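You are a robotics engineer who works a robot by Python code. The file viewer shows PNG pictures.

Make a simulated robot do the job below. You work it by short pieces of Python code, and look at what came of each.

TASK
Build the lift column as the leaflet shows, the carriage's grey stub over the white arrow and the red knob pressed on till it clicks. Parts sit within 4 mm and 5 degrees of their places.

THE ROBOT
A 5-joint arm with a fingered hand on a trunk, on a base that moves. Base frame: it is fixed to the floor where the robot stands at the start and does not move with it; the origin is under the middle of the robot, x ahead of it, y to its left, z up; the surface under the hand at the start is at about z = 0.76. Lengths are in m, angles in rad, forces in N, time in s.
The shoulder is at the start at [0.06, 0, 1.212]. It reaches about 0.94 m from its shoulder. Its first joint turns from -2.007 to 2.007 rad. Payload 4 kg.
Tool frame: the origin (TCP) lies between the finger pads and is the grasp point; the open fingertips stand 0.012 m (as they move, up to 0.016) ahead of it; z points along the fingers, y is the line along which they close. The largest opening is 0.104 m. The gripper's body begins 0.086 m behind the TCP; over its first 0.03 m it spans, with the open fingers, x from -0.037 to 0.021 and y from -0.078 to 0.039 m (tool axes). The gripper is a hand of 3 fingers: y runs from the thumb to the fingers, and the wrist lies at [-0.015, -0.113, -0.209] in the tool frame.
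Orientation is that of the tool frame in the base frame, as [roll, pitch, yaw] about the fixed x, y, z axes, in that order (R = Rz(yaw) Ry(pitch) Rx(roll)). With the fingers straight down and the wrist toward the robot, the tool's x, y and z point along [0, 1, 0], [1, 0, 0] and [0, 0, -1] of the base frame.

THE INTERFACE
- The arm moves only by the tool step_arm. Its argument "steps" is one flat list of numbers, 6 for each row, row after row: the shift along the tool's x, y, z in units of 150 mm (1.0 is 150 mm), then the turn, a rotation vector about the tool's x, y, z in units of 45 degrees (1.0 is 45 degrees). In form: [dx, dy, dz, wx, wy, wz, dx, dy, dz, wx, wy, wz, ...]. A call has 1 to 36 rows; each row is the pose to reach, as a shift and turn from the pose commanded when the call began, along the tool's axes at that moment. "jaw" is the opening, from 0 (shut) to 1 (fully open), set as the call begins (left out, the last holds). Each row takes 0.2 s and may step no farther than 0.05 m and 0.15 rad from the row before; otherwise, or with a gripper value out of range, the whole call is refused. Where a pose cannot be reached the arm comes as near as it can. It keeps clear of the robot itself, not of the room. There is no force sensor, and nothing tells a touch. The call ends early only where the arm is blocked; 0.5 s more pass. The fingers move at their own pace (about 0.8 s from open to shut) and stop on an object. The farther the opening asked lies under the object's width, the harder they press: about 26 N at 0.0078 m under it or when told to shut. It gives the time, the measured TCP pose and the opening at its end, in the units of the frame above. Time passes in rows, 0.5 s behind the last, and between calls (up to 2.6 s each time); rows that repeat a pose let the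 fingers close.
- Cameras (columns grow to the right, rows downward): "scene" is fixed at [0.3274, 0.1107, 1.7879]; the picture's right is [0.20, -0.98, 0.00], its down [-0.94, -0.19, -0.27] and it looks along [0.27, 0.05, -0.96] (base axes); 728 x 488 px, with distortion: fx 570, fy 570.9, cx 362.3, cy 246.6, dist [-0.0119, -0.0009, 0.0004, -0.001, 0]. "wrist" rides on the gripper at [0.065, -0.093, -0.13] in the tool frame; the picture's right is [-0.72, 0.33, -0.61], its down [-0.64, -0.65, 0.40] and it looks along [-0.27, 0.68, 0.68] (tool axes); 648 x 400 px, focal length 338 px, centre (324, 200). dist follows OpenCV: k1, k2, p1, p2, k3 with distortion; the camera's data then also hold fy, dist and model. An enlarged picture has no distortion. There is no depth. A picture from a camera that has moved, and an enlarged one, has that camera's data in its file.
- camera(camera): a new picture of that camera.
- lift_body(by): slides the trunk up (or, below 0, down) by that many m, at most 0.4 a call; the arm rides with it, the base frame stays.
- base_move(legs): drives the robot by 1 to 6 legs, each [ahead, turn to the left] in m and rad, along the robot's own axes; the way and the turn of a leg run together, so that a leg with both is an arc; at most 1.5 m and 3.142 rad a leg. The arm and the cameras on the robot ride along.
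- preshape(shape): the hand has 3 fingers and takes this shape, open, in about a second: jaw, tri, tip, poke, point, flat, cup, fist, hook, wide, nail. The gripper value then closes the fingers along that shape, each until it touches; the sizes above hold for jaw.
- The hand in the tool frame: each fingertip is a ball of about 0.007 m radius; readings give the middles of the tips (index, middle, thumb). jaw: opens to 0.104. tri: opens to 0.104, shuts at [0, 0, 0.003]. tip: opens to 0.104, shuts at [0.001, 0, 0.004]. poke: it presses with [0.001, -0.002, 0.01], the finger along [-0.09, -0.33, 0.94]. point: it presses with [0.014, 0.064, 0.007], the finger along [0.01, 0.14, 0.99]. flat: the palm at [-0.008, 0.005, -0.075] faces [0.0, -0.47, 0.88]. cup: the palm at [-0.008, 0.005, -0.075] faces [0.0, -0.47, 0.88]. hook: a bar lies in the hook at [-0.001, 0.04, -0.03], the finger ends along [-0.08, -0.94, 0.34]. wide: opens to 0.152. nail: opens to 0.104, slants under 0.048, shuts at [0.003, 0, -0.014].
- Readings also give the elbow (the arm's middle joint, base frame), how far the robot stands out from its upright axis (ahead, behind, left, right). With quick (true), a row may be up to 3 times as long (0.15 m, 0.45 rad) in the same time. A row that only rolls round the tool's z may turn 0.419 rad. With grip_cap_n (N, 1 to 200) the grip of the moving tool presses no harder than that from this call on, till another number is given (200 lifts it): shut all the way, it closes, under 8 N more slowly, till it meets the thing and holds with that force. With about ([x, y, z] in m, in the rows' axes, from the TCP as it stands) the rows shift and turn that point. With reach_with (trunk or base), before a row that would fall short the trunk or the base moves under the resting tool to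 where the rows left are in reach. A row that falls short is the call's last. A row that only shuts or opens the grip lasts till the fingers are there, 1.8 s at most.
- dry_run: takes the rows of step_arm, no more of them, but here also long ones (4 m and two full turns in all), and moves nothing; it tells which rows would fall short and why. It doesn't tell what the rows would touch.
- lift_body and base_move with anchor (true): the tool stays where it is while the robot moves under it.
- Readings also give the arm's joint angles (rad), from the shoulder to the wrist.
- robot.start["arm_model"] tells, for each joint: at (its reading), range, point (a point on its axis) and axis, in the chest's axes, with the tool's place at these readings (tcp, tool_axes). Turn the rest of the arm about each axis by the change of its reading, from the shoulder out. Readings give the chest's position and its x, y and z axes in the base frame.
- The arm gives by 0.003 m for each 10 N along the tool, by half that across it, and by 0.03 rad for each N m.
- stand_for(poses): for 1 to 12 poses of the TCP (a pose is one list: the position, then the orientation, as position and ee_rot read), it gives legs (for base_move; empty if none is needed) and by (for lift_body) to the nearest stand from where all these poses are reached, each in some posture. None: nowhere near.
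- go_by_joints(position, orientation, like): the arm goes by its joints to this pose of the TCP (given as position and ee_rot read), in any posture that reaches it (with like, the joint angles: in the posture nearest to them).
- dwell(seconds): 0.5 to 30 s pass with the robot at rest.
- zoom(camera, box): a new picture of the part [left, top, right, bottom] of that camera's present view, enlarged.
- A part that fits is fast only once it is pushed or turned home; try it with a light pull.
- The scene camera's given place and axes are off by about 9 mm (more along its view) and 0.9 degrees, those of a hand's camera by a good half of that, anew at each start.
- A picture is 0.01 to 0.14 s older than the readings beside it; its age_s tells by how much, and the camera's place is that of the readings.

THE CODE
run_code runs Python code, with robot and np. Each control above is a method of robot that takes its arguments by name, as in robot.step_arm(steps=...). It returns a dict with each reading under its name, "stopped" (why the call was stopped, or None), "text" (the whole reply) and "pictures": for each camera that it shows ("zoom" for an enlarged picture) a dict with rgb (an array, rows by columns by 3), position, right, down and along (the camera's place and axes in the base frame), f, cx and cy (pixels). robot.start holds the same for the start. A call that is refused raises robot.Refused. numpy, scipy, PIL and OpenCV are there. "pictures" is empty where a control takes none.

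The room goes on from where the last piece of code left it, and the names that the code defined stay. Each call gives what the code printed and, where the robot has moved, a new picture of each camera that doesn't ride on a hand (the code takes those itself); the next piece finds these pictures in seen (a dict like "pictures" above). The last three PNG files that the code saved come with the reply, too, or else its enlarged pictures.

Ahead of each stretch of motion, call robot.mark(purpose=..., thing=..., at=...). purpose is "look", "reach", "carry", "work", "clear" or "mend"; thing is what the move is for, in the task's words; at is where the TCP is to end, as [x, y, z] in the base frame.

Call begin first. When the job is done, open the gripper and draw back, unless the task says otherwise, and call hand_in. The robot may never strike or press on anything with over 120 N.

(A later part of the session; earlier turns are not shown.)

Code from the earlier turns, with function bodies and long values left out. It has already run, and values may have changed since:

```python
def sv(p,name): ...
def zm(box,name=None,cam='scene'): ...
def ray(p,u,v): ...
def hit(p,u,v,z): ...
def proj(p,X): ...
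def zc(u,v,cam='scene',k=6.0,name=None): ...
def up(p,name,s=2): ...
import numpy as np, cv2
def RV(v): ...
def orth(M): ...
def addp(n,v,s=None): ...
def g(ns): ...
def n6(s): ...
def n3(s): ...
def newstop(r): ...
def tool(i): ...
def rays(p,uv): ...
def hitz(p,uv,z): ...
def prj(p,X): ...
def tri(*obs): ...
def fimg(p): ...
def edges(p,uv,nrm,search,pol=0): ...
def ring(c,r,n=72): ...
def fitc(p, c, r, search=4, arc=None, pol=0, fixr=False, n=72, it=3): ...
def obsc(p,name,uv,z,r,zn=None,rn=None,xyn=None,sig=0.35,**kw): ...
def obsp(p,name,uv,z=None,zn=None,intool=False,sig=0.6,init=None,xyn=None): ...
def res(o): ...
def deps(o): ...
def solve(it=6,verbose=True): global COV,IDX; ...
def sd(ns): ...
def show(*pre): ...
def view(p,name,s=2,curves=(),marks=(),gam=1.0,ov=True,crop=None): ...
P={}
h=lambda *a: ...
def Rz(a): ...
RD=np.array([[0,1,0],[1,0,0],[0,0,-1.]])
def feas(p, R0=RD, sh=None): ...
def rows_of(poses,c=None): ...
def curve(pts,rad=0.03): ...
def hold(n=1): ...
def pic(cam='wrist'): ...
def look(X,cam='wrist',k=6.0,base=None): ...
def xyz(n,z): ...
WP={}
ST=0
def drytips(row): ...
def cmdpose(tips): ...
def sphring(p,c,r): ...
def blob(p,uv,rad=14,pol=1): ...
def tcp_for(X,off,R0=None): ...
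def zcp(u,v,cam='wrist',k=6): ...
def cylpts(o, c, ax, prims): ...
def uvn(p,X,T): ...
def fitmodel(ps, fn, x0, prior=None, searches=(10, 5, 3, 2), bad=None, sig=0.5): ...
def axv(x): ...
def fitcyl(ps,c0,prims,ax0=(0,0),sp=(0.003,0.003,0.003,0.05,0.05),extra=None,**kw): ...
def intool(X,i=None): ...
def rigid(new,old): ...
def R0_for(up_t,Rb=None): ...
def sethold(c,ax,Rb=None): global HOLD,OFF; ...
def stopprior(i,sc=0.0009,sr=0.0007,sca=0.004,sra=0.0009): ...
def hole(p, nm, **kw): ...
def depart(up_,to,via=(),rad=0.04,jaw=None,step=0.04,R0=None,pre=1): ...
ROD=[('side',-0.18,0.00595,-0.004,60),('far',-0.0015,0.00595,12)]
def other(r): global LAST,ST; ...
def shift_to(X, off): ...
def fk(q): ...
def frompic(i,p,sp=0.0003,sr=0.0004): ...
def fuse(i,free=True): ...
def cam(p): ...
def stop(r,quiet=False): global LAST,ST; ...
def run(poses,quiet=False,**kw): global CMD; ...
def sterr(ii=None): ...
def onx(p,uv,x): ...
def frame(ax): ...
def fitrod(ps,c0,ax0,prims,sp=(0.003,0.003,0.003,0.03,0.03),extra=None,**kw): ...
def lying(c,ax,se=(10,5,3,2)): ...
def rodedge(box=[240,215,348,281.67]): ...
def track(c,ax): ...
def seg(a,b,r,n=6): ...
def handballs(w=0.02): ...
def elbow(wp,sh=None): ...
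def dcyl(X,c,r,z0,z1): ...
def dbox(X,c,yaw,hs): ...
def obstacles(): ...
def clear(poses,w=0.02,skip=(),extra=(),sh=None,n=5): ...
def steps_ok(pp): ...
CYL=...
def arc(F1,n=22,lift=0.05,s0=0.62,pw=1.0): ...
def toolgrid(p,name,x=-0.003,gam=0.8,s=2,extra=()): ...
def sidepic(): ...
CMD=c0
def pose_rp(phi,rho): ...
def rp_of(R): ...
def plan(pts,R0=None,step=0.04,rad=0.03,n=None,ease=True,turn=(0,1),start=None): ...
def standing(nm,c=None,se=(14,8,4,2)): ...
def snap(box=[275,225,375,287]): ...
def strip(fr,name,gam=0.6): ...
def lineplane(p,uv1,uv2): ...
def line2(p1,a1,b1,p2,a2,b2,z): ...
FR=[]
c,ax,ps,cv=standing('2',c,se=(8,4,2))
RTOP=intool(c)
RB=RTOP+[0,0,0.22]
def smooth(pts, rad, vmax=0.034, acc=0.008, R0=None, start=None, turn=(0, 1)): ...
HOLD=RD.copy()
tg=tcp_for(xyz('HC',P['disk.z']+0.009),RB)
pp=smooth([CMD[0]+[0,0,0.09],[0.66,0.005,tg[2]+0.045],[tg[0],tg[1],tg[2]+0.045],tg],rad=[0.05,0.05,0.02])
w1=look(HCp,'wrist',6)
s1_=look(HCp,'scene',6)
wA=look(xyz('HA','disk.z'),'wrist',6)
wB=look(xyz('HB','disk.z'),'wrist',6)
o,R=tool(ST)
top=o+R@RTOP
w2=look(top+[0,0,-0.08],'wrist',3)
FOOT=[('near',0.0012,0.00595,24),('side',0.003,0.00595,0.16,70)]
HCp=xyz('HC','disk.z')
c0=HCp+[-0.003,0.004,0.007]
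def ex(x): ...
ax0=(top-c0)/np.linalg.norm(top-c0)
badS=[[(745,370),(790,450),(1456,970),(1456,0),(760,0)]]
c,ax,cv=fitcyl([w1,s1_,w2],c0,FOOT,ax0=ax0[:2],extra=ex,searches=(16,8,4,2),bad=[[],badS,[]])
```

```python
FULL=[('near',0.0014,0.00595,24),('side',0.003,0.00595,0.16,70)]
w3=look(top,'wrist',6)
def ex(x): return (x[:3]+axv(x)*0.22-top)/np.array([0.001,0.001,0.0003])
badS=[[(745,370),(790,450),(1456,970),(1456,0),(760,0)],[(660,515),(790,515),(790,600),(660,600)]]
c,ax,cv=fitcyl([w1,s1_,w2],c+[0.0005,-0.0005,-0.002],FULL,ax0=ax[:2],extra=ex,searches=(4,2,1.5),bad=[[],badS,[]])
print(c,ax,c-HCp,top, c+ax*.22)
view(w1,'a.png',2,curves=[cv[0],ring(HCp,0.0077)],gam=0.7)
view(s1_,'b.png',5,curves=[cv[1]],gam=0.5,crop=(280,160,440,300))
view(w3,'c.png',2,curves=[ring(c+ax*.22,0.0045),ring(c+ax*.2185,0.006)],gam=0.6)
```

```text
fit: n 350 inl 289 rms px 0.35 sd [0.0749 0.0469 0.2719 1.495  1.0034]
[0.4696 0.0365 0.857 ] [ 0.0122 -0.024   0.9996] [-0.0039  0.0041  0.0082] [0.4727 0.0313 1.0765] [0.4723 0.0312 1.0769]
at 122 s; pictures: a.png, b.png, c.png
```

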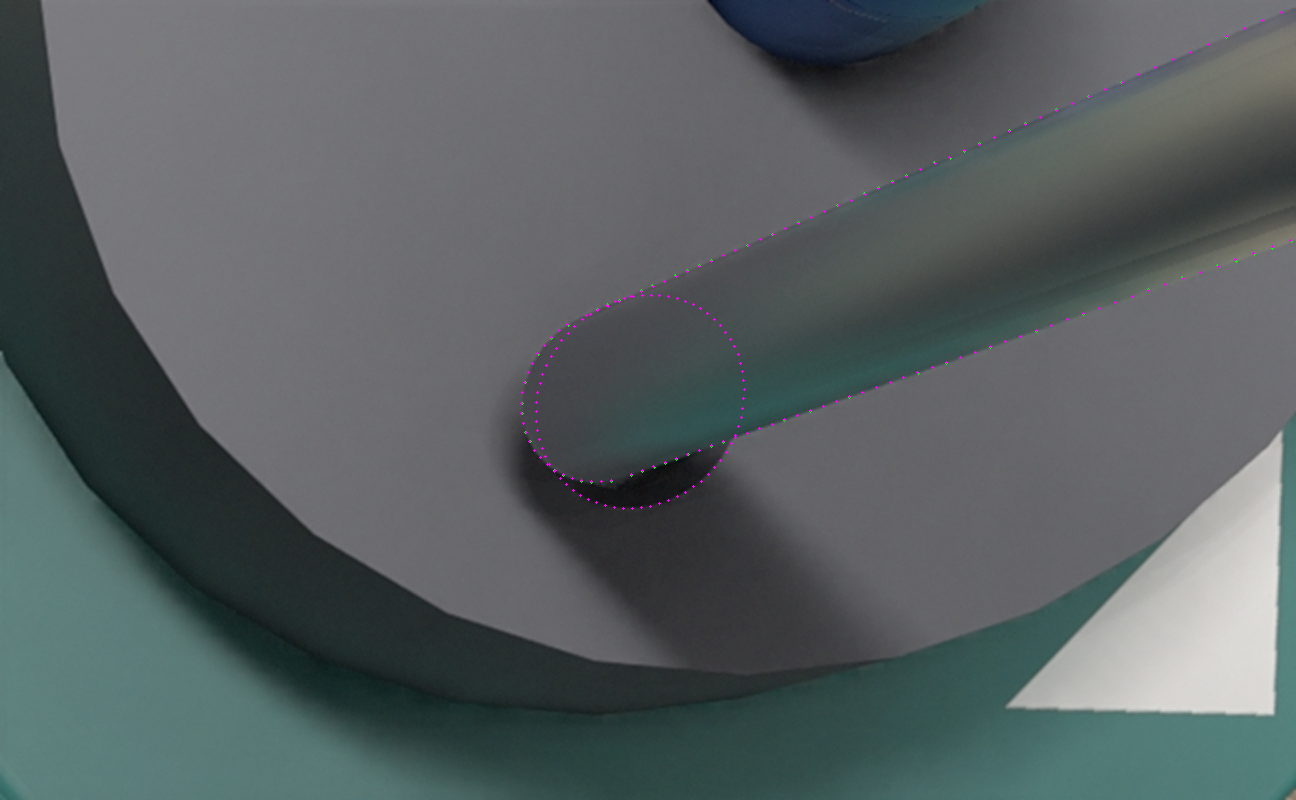

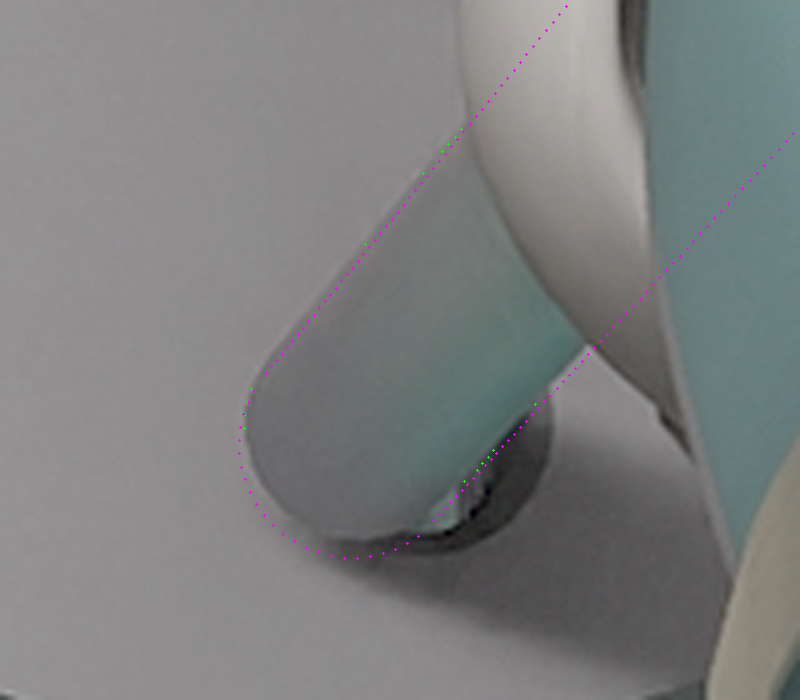

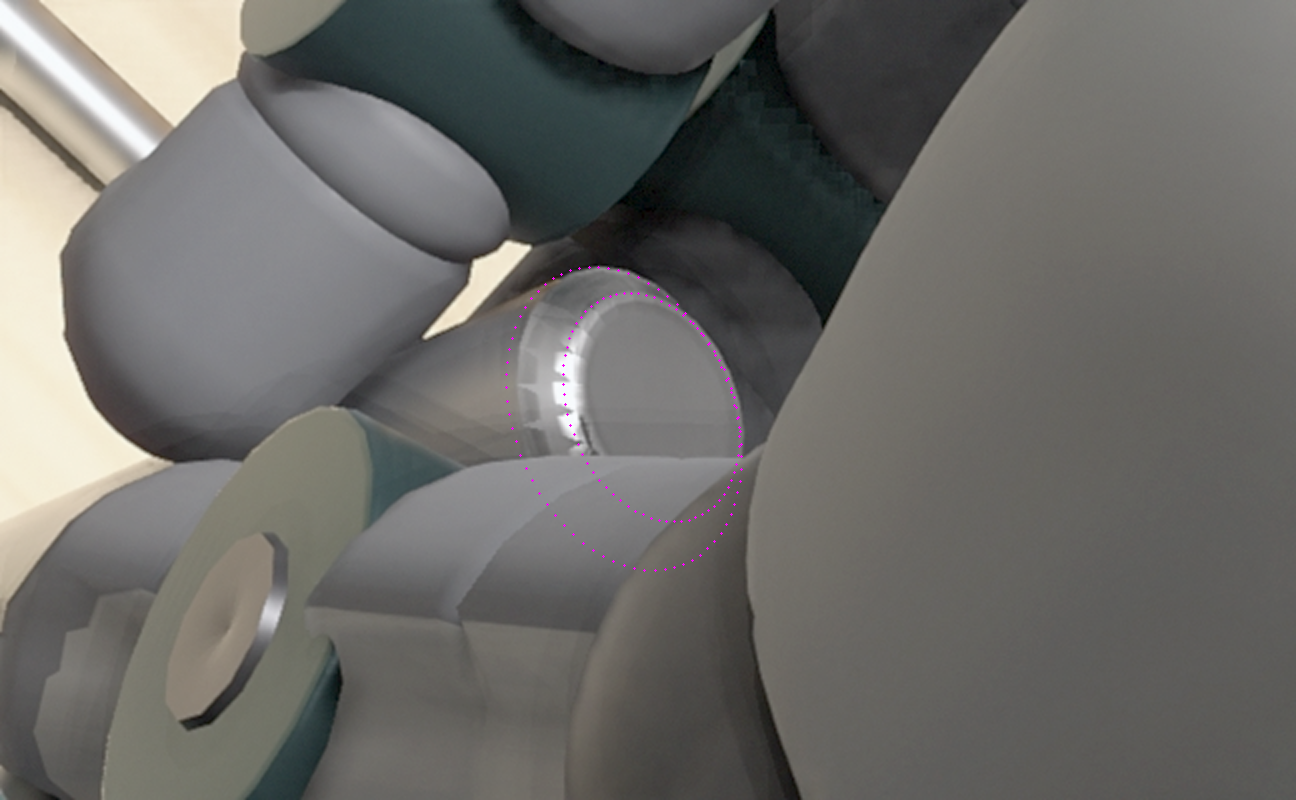

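```python
def setrel(c,ax,f=0.7,Rb=None):
    # the held thing's point and up axis in the commanded tool frame (share f of the present landing error is taken to last)
    global HOLD,OFF
    o,R=tool(ST); OFF=f*(CMD[1].T@(c-CMD[0]))+(1-f)*(R.T@(c-o)); u=f*(CMD[1].T@ax)+(1-f)*(R.T@ax); HOLD=R0_for(u,Rb); print('OFF',OFF*1e3,'up',u)
def path(Xs,off=None,R0=None):
    off=OFF if off is None else off; R0=HOLD if R0 is None else R0
    out=[]
    for X in Xs: p=tcp_for(X,off,R0); out.append((p,feas(p,R0)))
    return out
foot=np.array([0.4699,0.0363,0.8563]); ax=(top-foot)/np.linalg.norm(top-foot)
setrel(foot,ax)
pp=path([HCp+[0,0,z] for z in (0.0055,0.003,0.001,-0.001,-0.003,-0.006,-0.010)])
pp=[((CMD[0]+pp[0][0])/2,orth(CMD[1]+pp[0][1]))]+pp
print(steps_ok(pp),pp[-1][0])
robot.mark(purpose='carry',thing='rod 2 into its hole in the base',at=[float(x) for x in pp[-1][0]])
r=run(pp); print(r['fingertips'])
o,R=tool(ST); 
w1=look(HCp,'wrist',6); s1_=look(HCp,'scene',6); w3=look(o+R@RTOP,'wrist',6)
view(w1,'a.png',2,curves=[ring(HCp,0.0077)],gam=0.7)
view(s1_,'b.png',2,curves=[ring(HCp,0.0077)],gam=0.7)
view(w3,'c.png',2,curves=[ring(o+R@RTOP,0.0045)],gam=0.6)
```

```text
OFF [ -0.2706  -0.1917 205.8381] up [-0.0238  0.0111 -0.9997]
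(np.float64(0.0040000000000000036), np.float64(0.021920325531849652)) [0.471  0.0374 1.0446]
st 75 t 124.3 pos [0.4706 0.0371 1.0438] err mm [-0.4 -0.2 -0.8] rot mrad [-0.4  2.   2.3] w 0.0022 stopped None
[[0.0063, 0.0067, 0.0031], [-0.0119, 0.0093, 0.0033], [0.0002, -0.0075, 0.0028]]
at 124 s; pictures: scene, a.png, b.png, c.png
```

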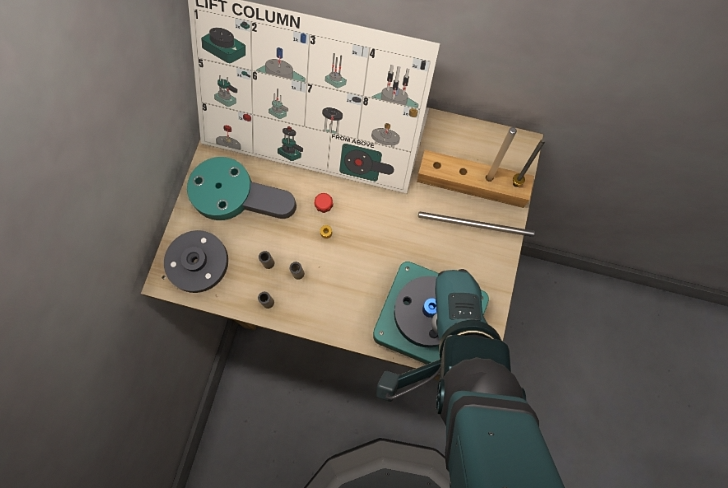

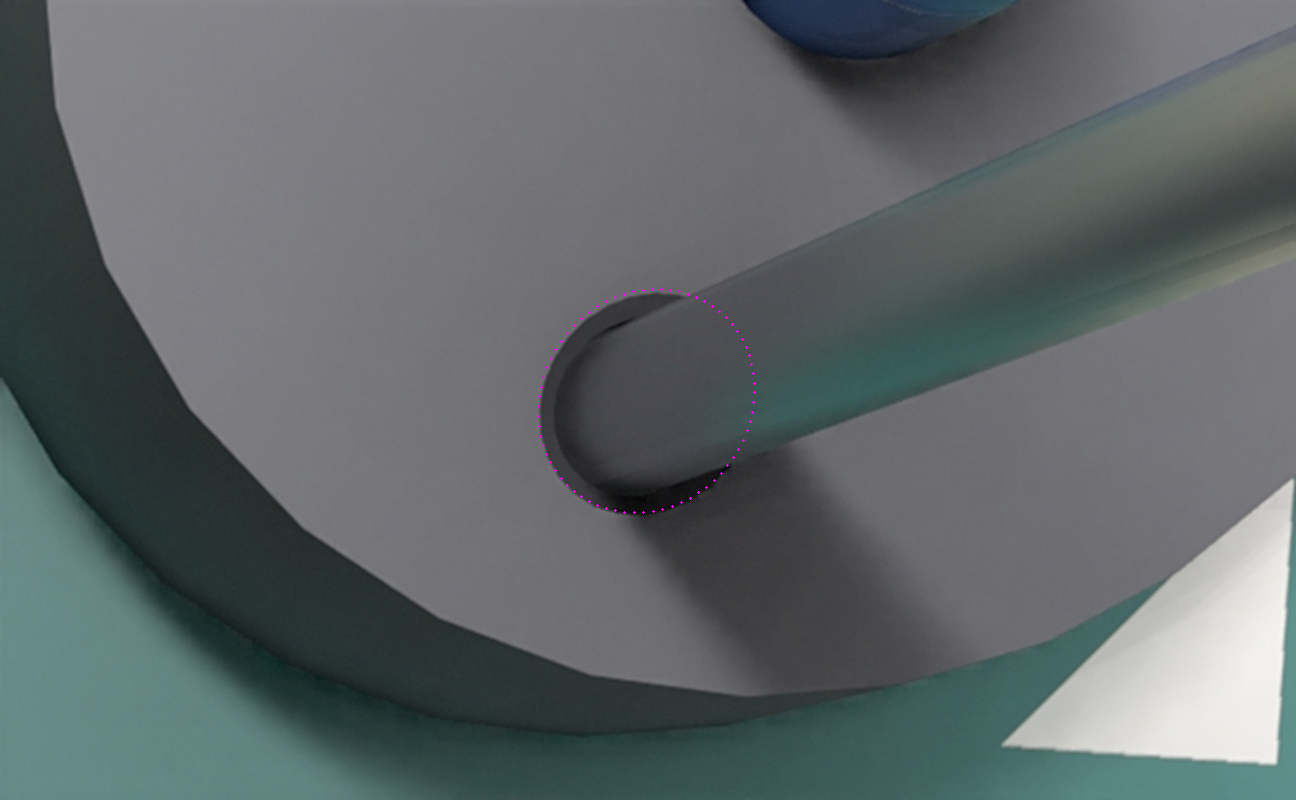

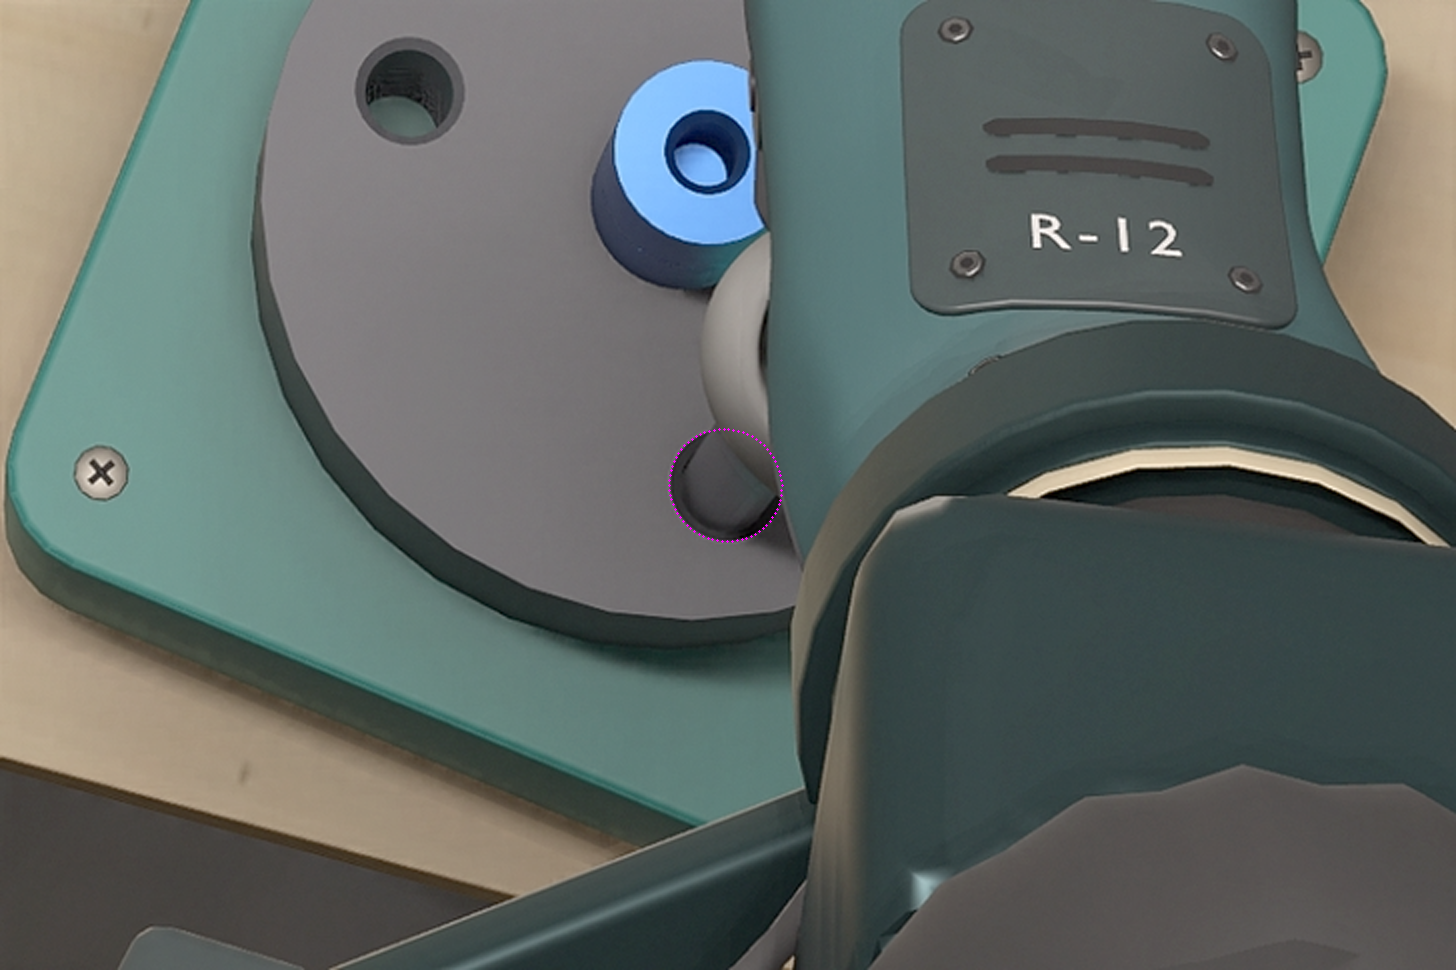

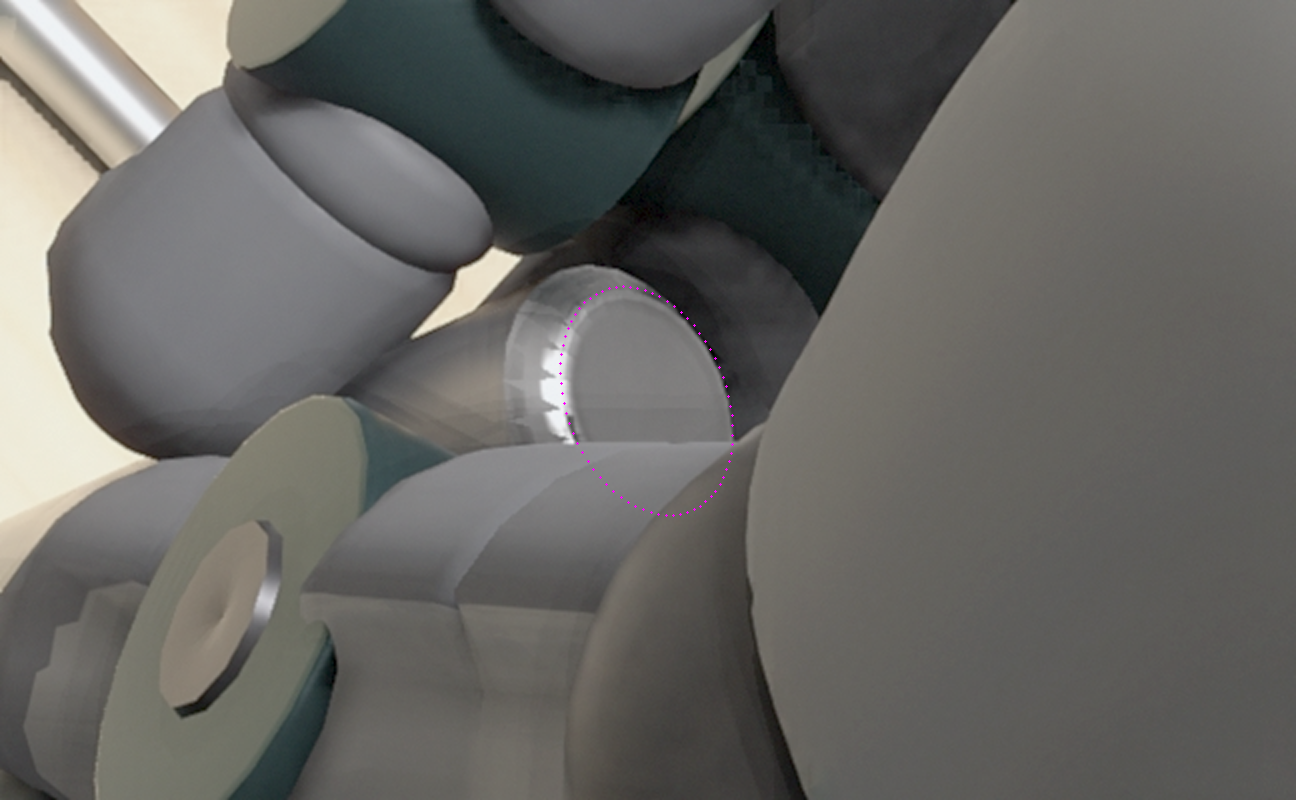

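```python
pp=path([HCp+[0,0,z] for z in (-0.015,-0.022,-0.028,-0.032,-0.035,-0.037,-0.038)])
robot.mark(purpose='work',thing='rod 2: push it home in its hole',at=[float(x) for x in pp[-1][0]])
r=run(pp); print(r['fingertips'])
o,R=tool(ST); print('top if not slipped',o+R@RTOP)
w1=look(HCp,'wrist',6); w3=look(o+R@RTOP,'wrist',6)
view(w1,'a.png',2,curves=[ring(HCp,0.0077)],gam=0.7)
view(w3,'c.png',2,curves=[ring(o+R@RTOP,0.0045),ring(o+R@RTOP+[0,0,0.003],0.0045)],gam=0.6)
```

```text
st 76 t 126.0 pos [0.471  0.0367 1.0175] err mm [ 0.  -0.7  0.9] rot mrad [-1.7  0.9  2.5] w 0.0028 stopped None
[[0.0063, 0.0067, 0.0031], [-0.0119, 0.0093, 0.0033], [0.0002, -0.0075, 0.0028]]
top if not slipped [0.4741 0.0325 1.033 ]
at 126 s; pictures: scene, a.png, c.png
```

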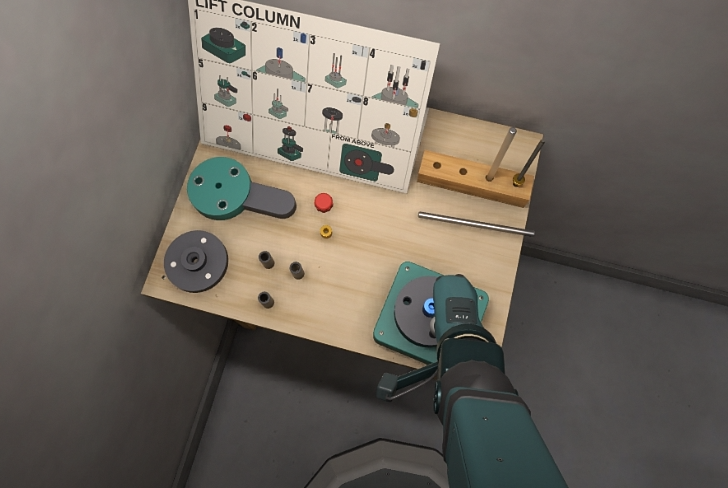

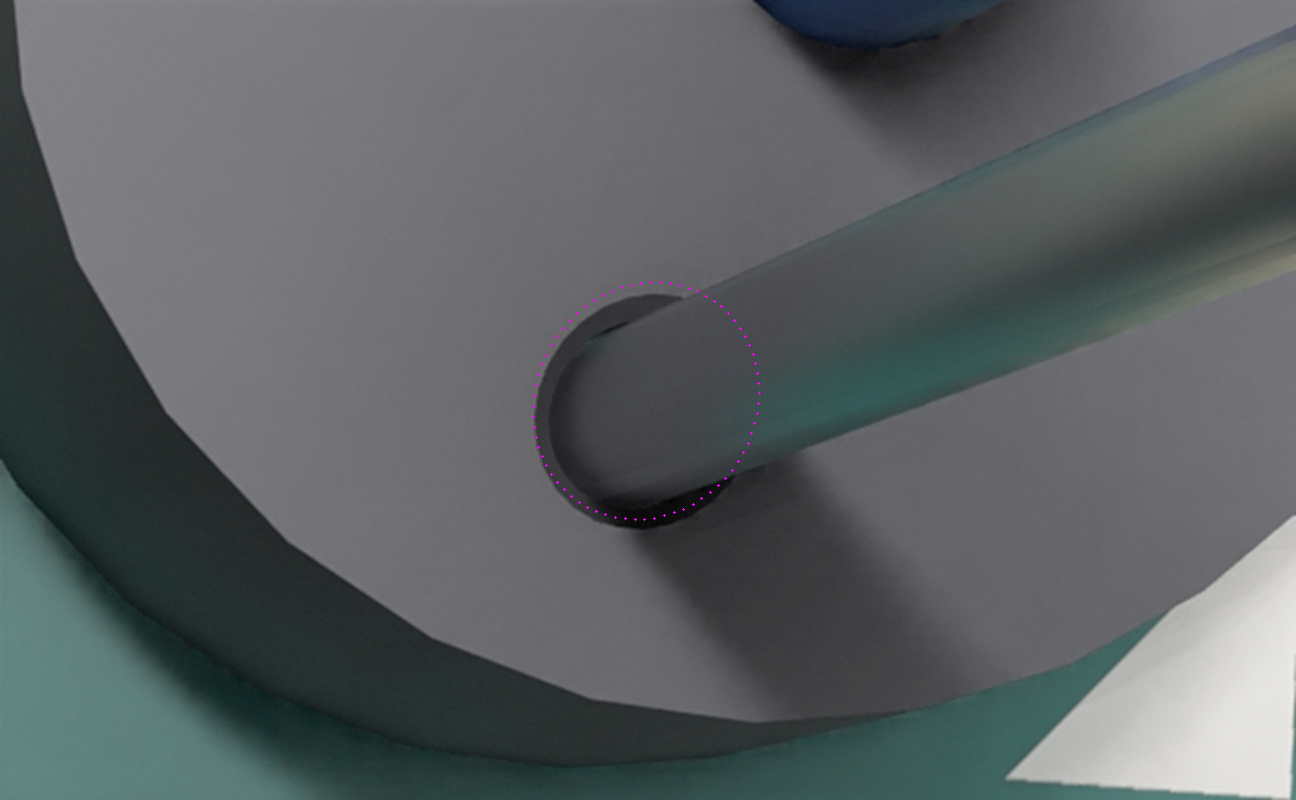

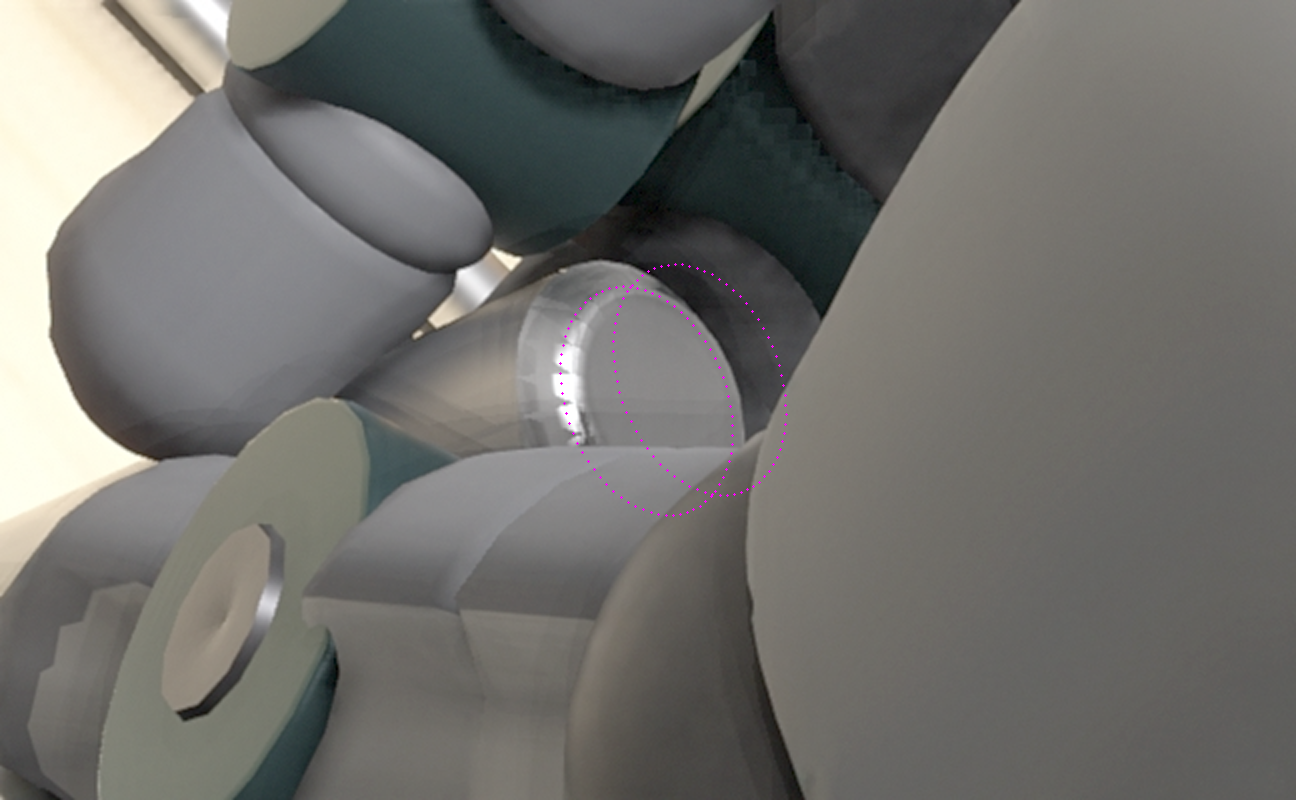

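```python
print(CYL.keys()); show('t3','r3','rod.z','t4','r4')
t3=xyz('t3','rod.z'); sp_=look(t3+[0,0,-0.08],'scene',6)
c,ax,cv=fitcyl([sp_],t3,ROD,sp=(0.003,0.003,0.0003,0.01,0.01),searches=(4,2)); print(c,ax,c-ax*0.182)
view(sp_,'a.png',2,curves=cv)
print(CYL)
```

```text
dict_keys(['rod2', 'rod3', 'screw', 'knob', 'bush'])
r3.x 786.6(1.0); r3.y -32.6(0.7); r4.r 6.0(0.3); r4.x 782.5(1.0); r4.y -82.5(0.7); rod.z 985.1(1.1); t3.x 787.1(1.0); t3.y -32.7(0.7)
fit: n 132 inl 129 rms px 0.17 sd [0.1915 0.0638 0.2965 7.3134 2.3191]
[ 0.7869 -0.0329  0.9851] [-0.0041  0.0009  1.    ] [ 0.7876 -0.0331  0.8031]
{'rod2': (array([0.7906, 0.0173, 0.    ]), 0.006, 0.76, 0.986), 'rod3': (array([ 0.7866, -0.0325,  0.    ]), 0.006, 0.76, 0.986), 'screw': (array([ 0.7824, -0.0825,  0.    ]), 0.004, 0.76, 0.976), 'knob': ([0.693, 0.268], 0.018, 0.76, 0.785), 'bush': (array([0.6397, 0.2512, 0.    ]), 0.011, 0.76, 0.777)}
at 126 s; pictures: a.png
```

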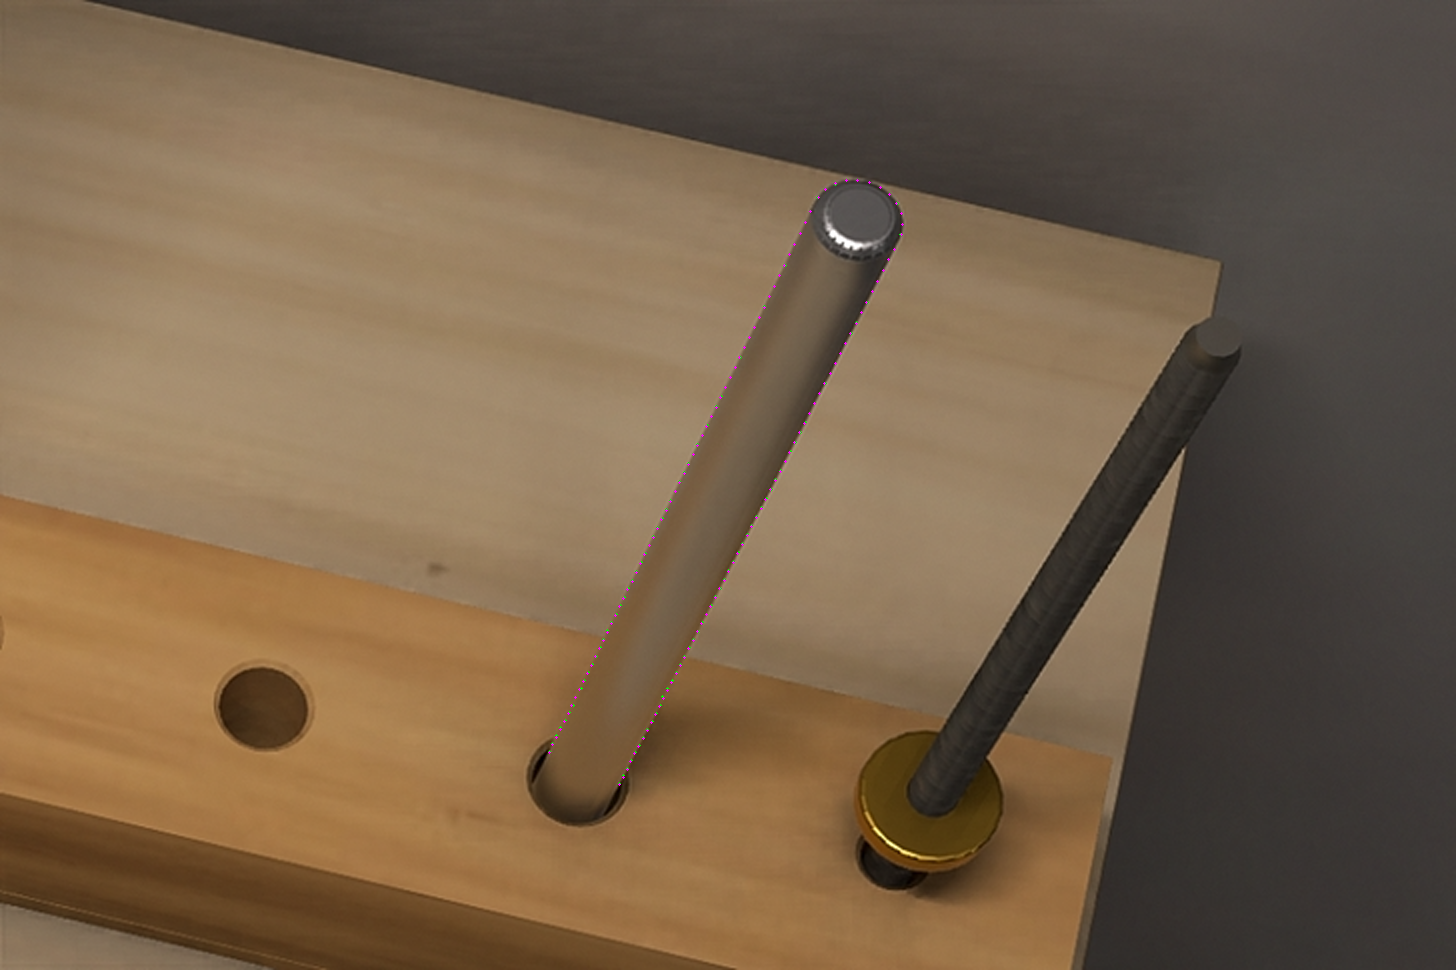

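```python
CYL.pop('rod2'); CYL['rodC']=(xyz('HC',0),0.006,0.8,1.034)
GR=np.array([-0.0032,0.0015,-0.015])
HOLD=RD.copy()
p_up=CMD[0]+[0,0,0.036]
robot.mark(purpose='clear',thing='rod 2, seated in the base',at=[float(x) for x in p_up])
pa=tcp_for(t3+[0,0,0.034],GR,RD)
pp=hold(1)+[(CMD[0]+[0,0,0.004],CMD[1]),(CMD[0]+[0,0,0.018],CMD[1]),(p_up,CMD[1])]
r=run(pp,jaw=0.24); print(r['fingertips'])
tC=xyz('HC',1.0337)
w3=look(tC+[0,0,-0.02],'wrist',4); w1=look(xyz('HC',0.88),'wrist',4)
c,ax,cv=fitcyl([w3,w1],tC,ROD,sp=(0.001,0.001,0.003,0.005,0.005),searches=(8,4,2)); print(c,ax,c-ax*0.185-HCp)
view(w3,'a.png',2,curves=cv[:1],gam=0.7)
```

```text
st 77 t 127.9 pos [0.4709 0.0362 1.0531] err mm [-0.1 -1.2  0.5] rot mrad [-1.8  1.6  1.4] w 0.0245 stopped None
[[0.0059, 0.0187, 0.0042], [-0.0105, 0.0206, 0.004], [-0.0003, -0.0214, 0.0038]]
fit: n 196 inl 189 rms px 0.29 sd [0.2083 0.1284 0.2805 2.2228 1.4024]
[0.473  0.0318 1.0336] [ 0.0022 -0.0028  1.    ] [-0.001  -0.0001 -0.0002]
at 128 s; pictures: scene, a.png
```

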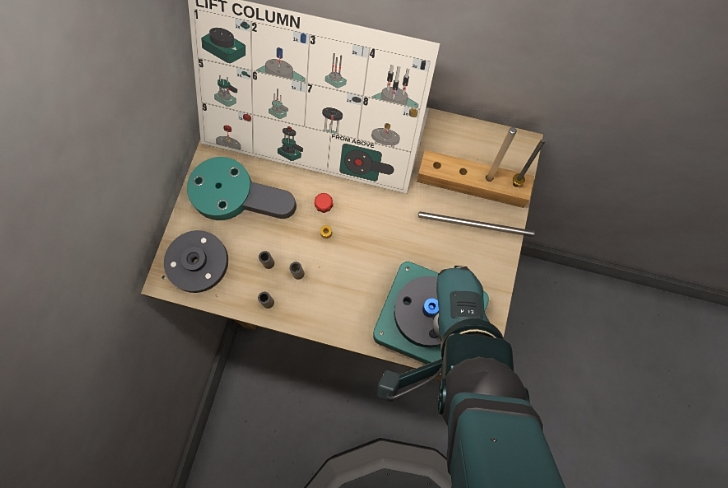

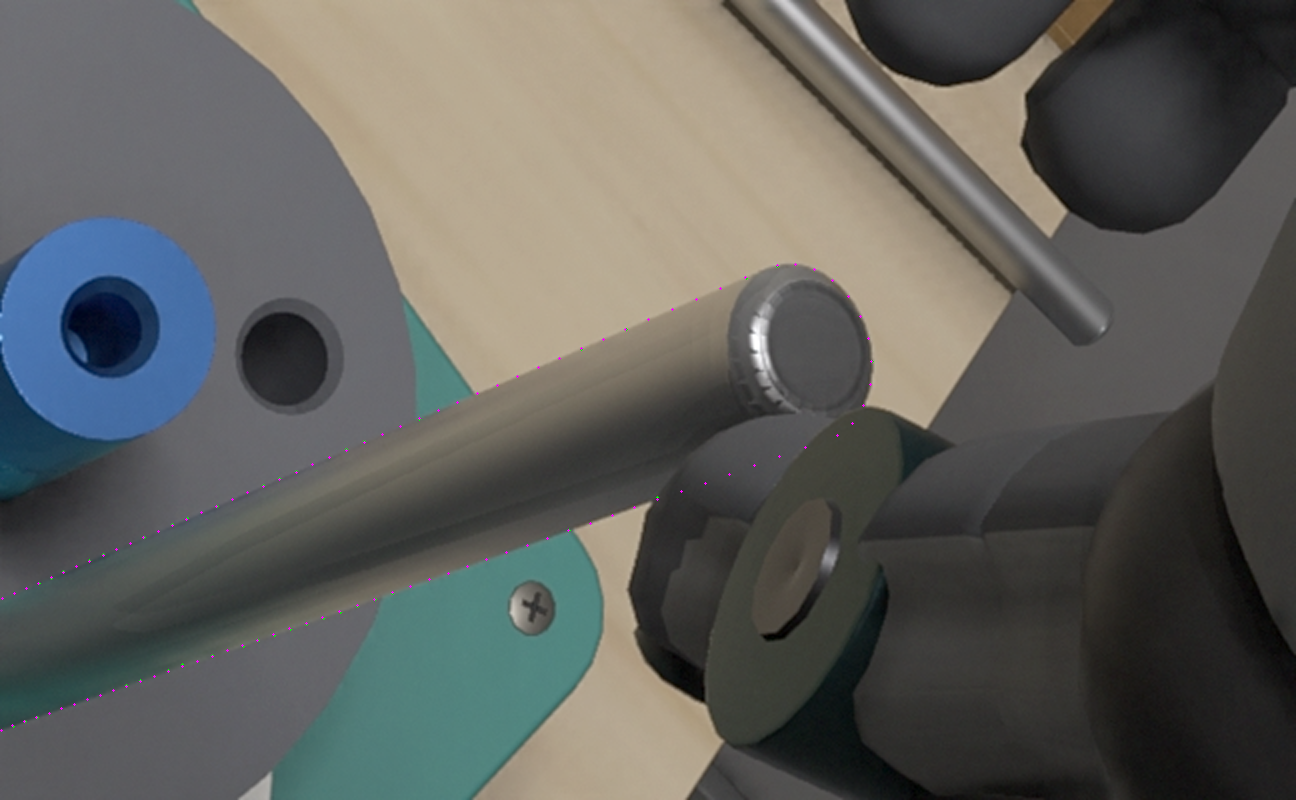

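```python
pa=tcp_for(t3+[0,0,0.034],GR,RD)
pp=smooth([CMD[0]+[0.03,-0.006,0.012],pa+[-0.03,0.006,0.03],pa],0.05,vmax=0.045,acc=0.014,R0=RD)
print(len(pp),steps_ok(pp)); clear(pp,0.025)
robot.mark(purpose='reach',thing='rod 3 in the rack',at=[float(x) for x in tcp_for(t3,GR,RD)])
r=run(pp)
c,ax,ws,cv=standing('3',t3,se=(8,4,2))
view(ws[0],'a.png',2,curves=cv[:1],gam=0.7)
```

```text
11 (np.float64(0.041753885622460234), np.float64(0.023030139085491504))
clear [(('thumb', 'rodC'), 12, 0), (('fing', 'rod3'), 12, 10), (('thumb', 'rod3'), 13, 10), (('fing', 'rodC'), 20, 0), (('fing', 'screw'), 41, 10)]
st 78 t 130.6 pos [ 0.7857 -0.0288  1.0037] err mm [-0.1  0.6 -0.4] rot mrad [0.1 0.7 1.9] w 0.0245 stopped None
fit: n 192 inl 184 rms px 0.25 sd [0.1868 0.1542 0.2917 2.1286 1.8017]
top [ 0.786  -0.0333  0.9847] [ 0.0033 -0.004   1.    ] tool [-4.4704  0.6419 18.9803]
at 131 s; pictures: scene, a.png
```

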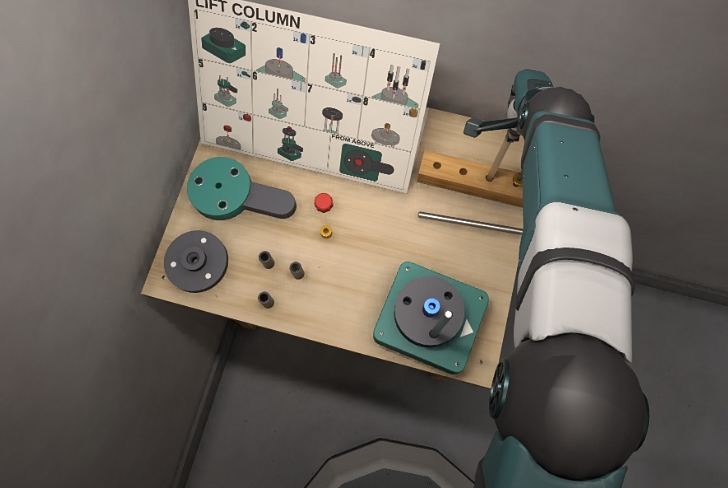

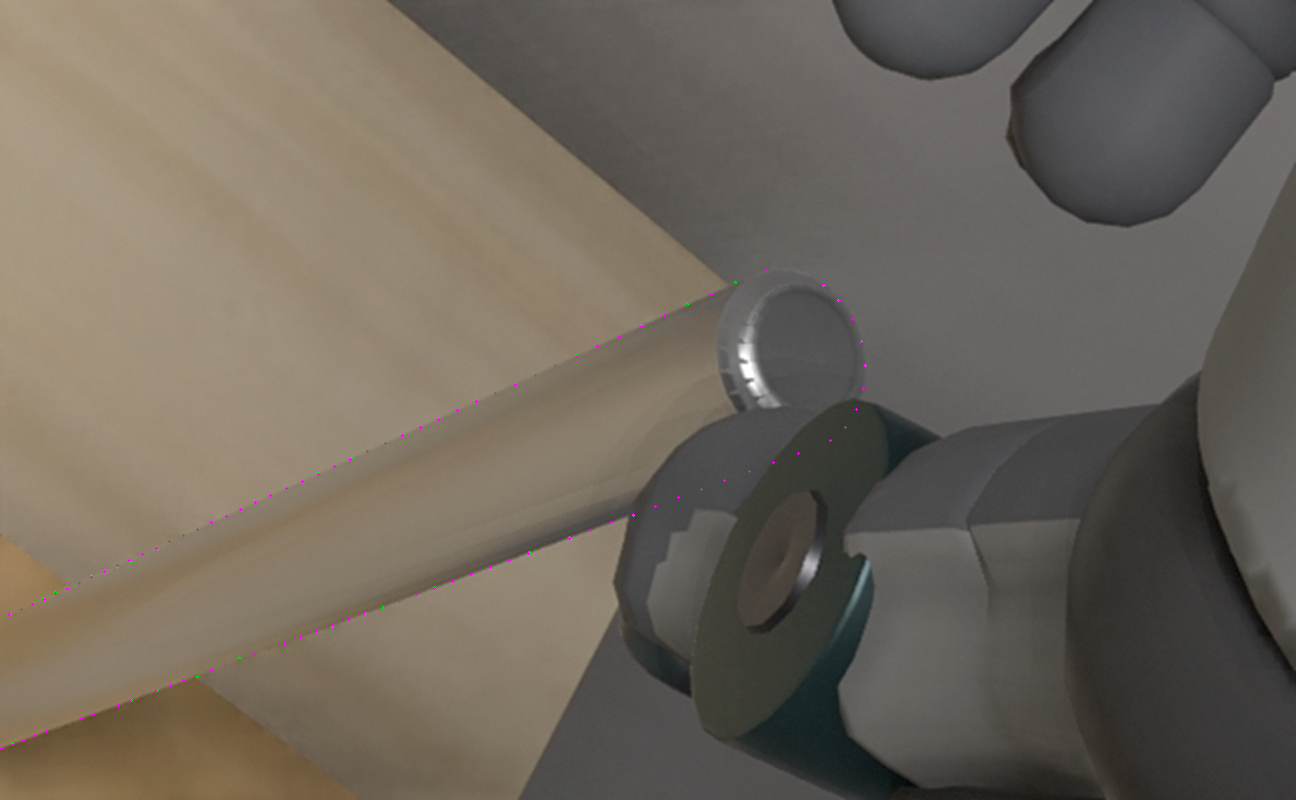

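```python
GR=np.array([-0.0035,0.0015,-0.015])
pg=shift_to(c,GR); print(pg-CMD[0])
pp=[(p,feas(p,RD)) for p in (pg+[0,0,0.026],pg+[0,0,0.012],pg+[0,0,0.003],pg)]
r=run(pp)
r=run(hold(1),jaw=0,grip_cap_n=10); print(r['fingertips'])
o,R=tool(ST)
c,ax,ws,cv=standing('3',c,se=(14,8,4,2))
view(ws[0],'a.png',2,curves=cv[:1],gam=0.7)
```

```text
[-0.0009 -0.0009 -0.034 ]
st 79 t 131.9 pos [ 0.7848 -0.03    0.97  ] err mm [-0.   0.3 -0.2] rot mrad [-1.1  0.4  3.1] w 0.0245 stopped None
st 80 t 133.6 pos [ 0.7852 -0.0301  0.9703] err mm [0.3 0.2 0.2] rot mrad [-1.2 -0.6  3.1] w 0.0019 stopped None
[[0.0063, 0.001, 0.0026], [-0.0109, 0.0107, 0.0032], [0.0008, -0.0083, 0.0018]]
fit: n 151 inl 135 rms px 0.25 sd [0.2534 0.2191 0.2985 2.6797 2.3655]
top [ 0.7867 -0.0363  0.9852] [ 0.0053 -0.0162  0.9999] tool [ -6.0601   1.965  -14.8765]
at 134 s; pictures: scene, a.png
```

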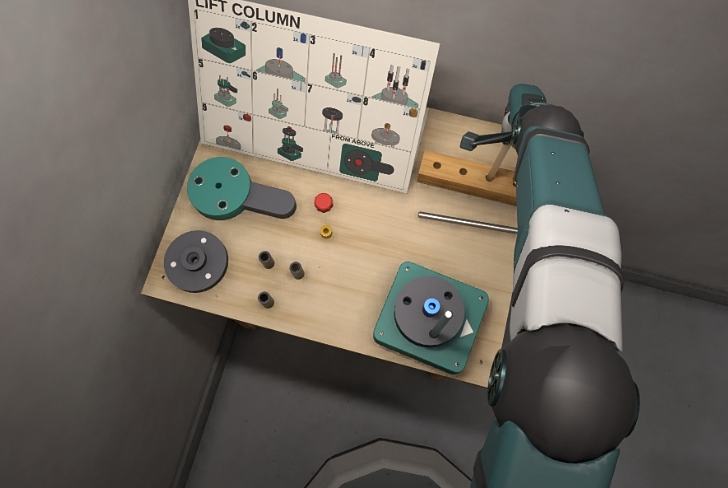

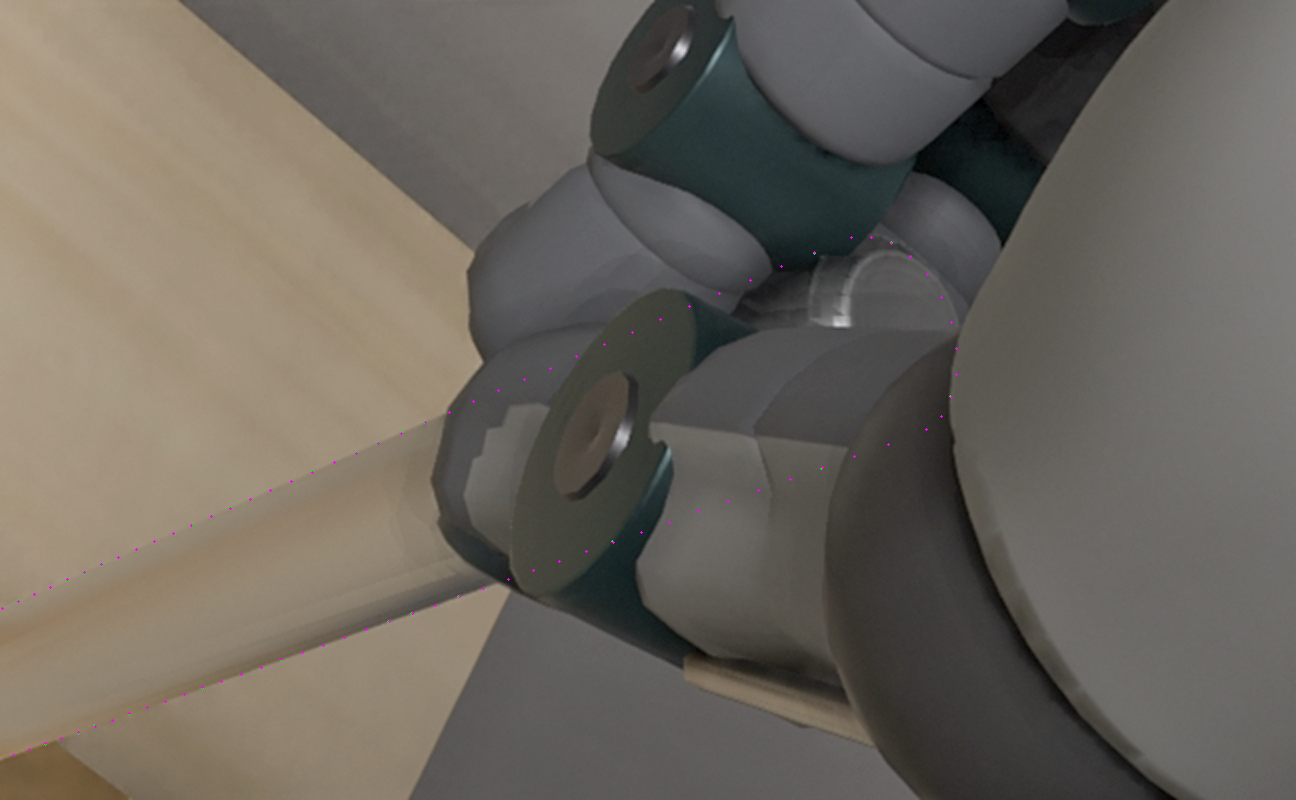

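```python
robot.mark(purpose='mend',thing='rod 3: grip it again, centred between the fingers',at=[float(x) for x in CMD[0]+[0,-0.0016,0]])
p=CMD[0]+CMD[1]@np.array([-0.0016,0,0])
r=run([(p,feas(p,RD))],jaw=0.2); print(r['fingertips'])
c,ax,ws,cv=standing('3',np.array([0.786,-0.0335,0.985]),se=(14,8,4,2))
view(ws[0],'a.png',2,curves=cv[:1],gam=0.7)
```

```text
st 81 t 134.3 pos [ 0.7848 -0.0326  0.9694] err mm [ 0.  -0.7 -0.8] rot mrad [-2.2  0.7  3.1] w 0.0096 stopped None
[[0.0059, 0.0046, 0.0035], [-0.0112, 0.0141, 0.0035], [0.0008, -0.0126, 0.0017]]
fit: n 123 inl 101 rms px 0.32 sd [0.2976 0.2431 0.3538 2.799  2.3571]
top [ 0.7863 -0.0364  0.9853] [ 0.0029 -0.0155  0.9999] tool [ -3.6733   1.734  -15.9432]
at 134 s; pictures: scene, a.png
```

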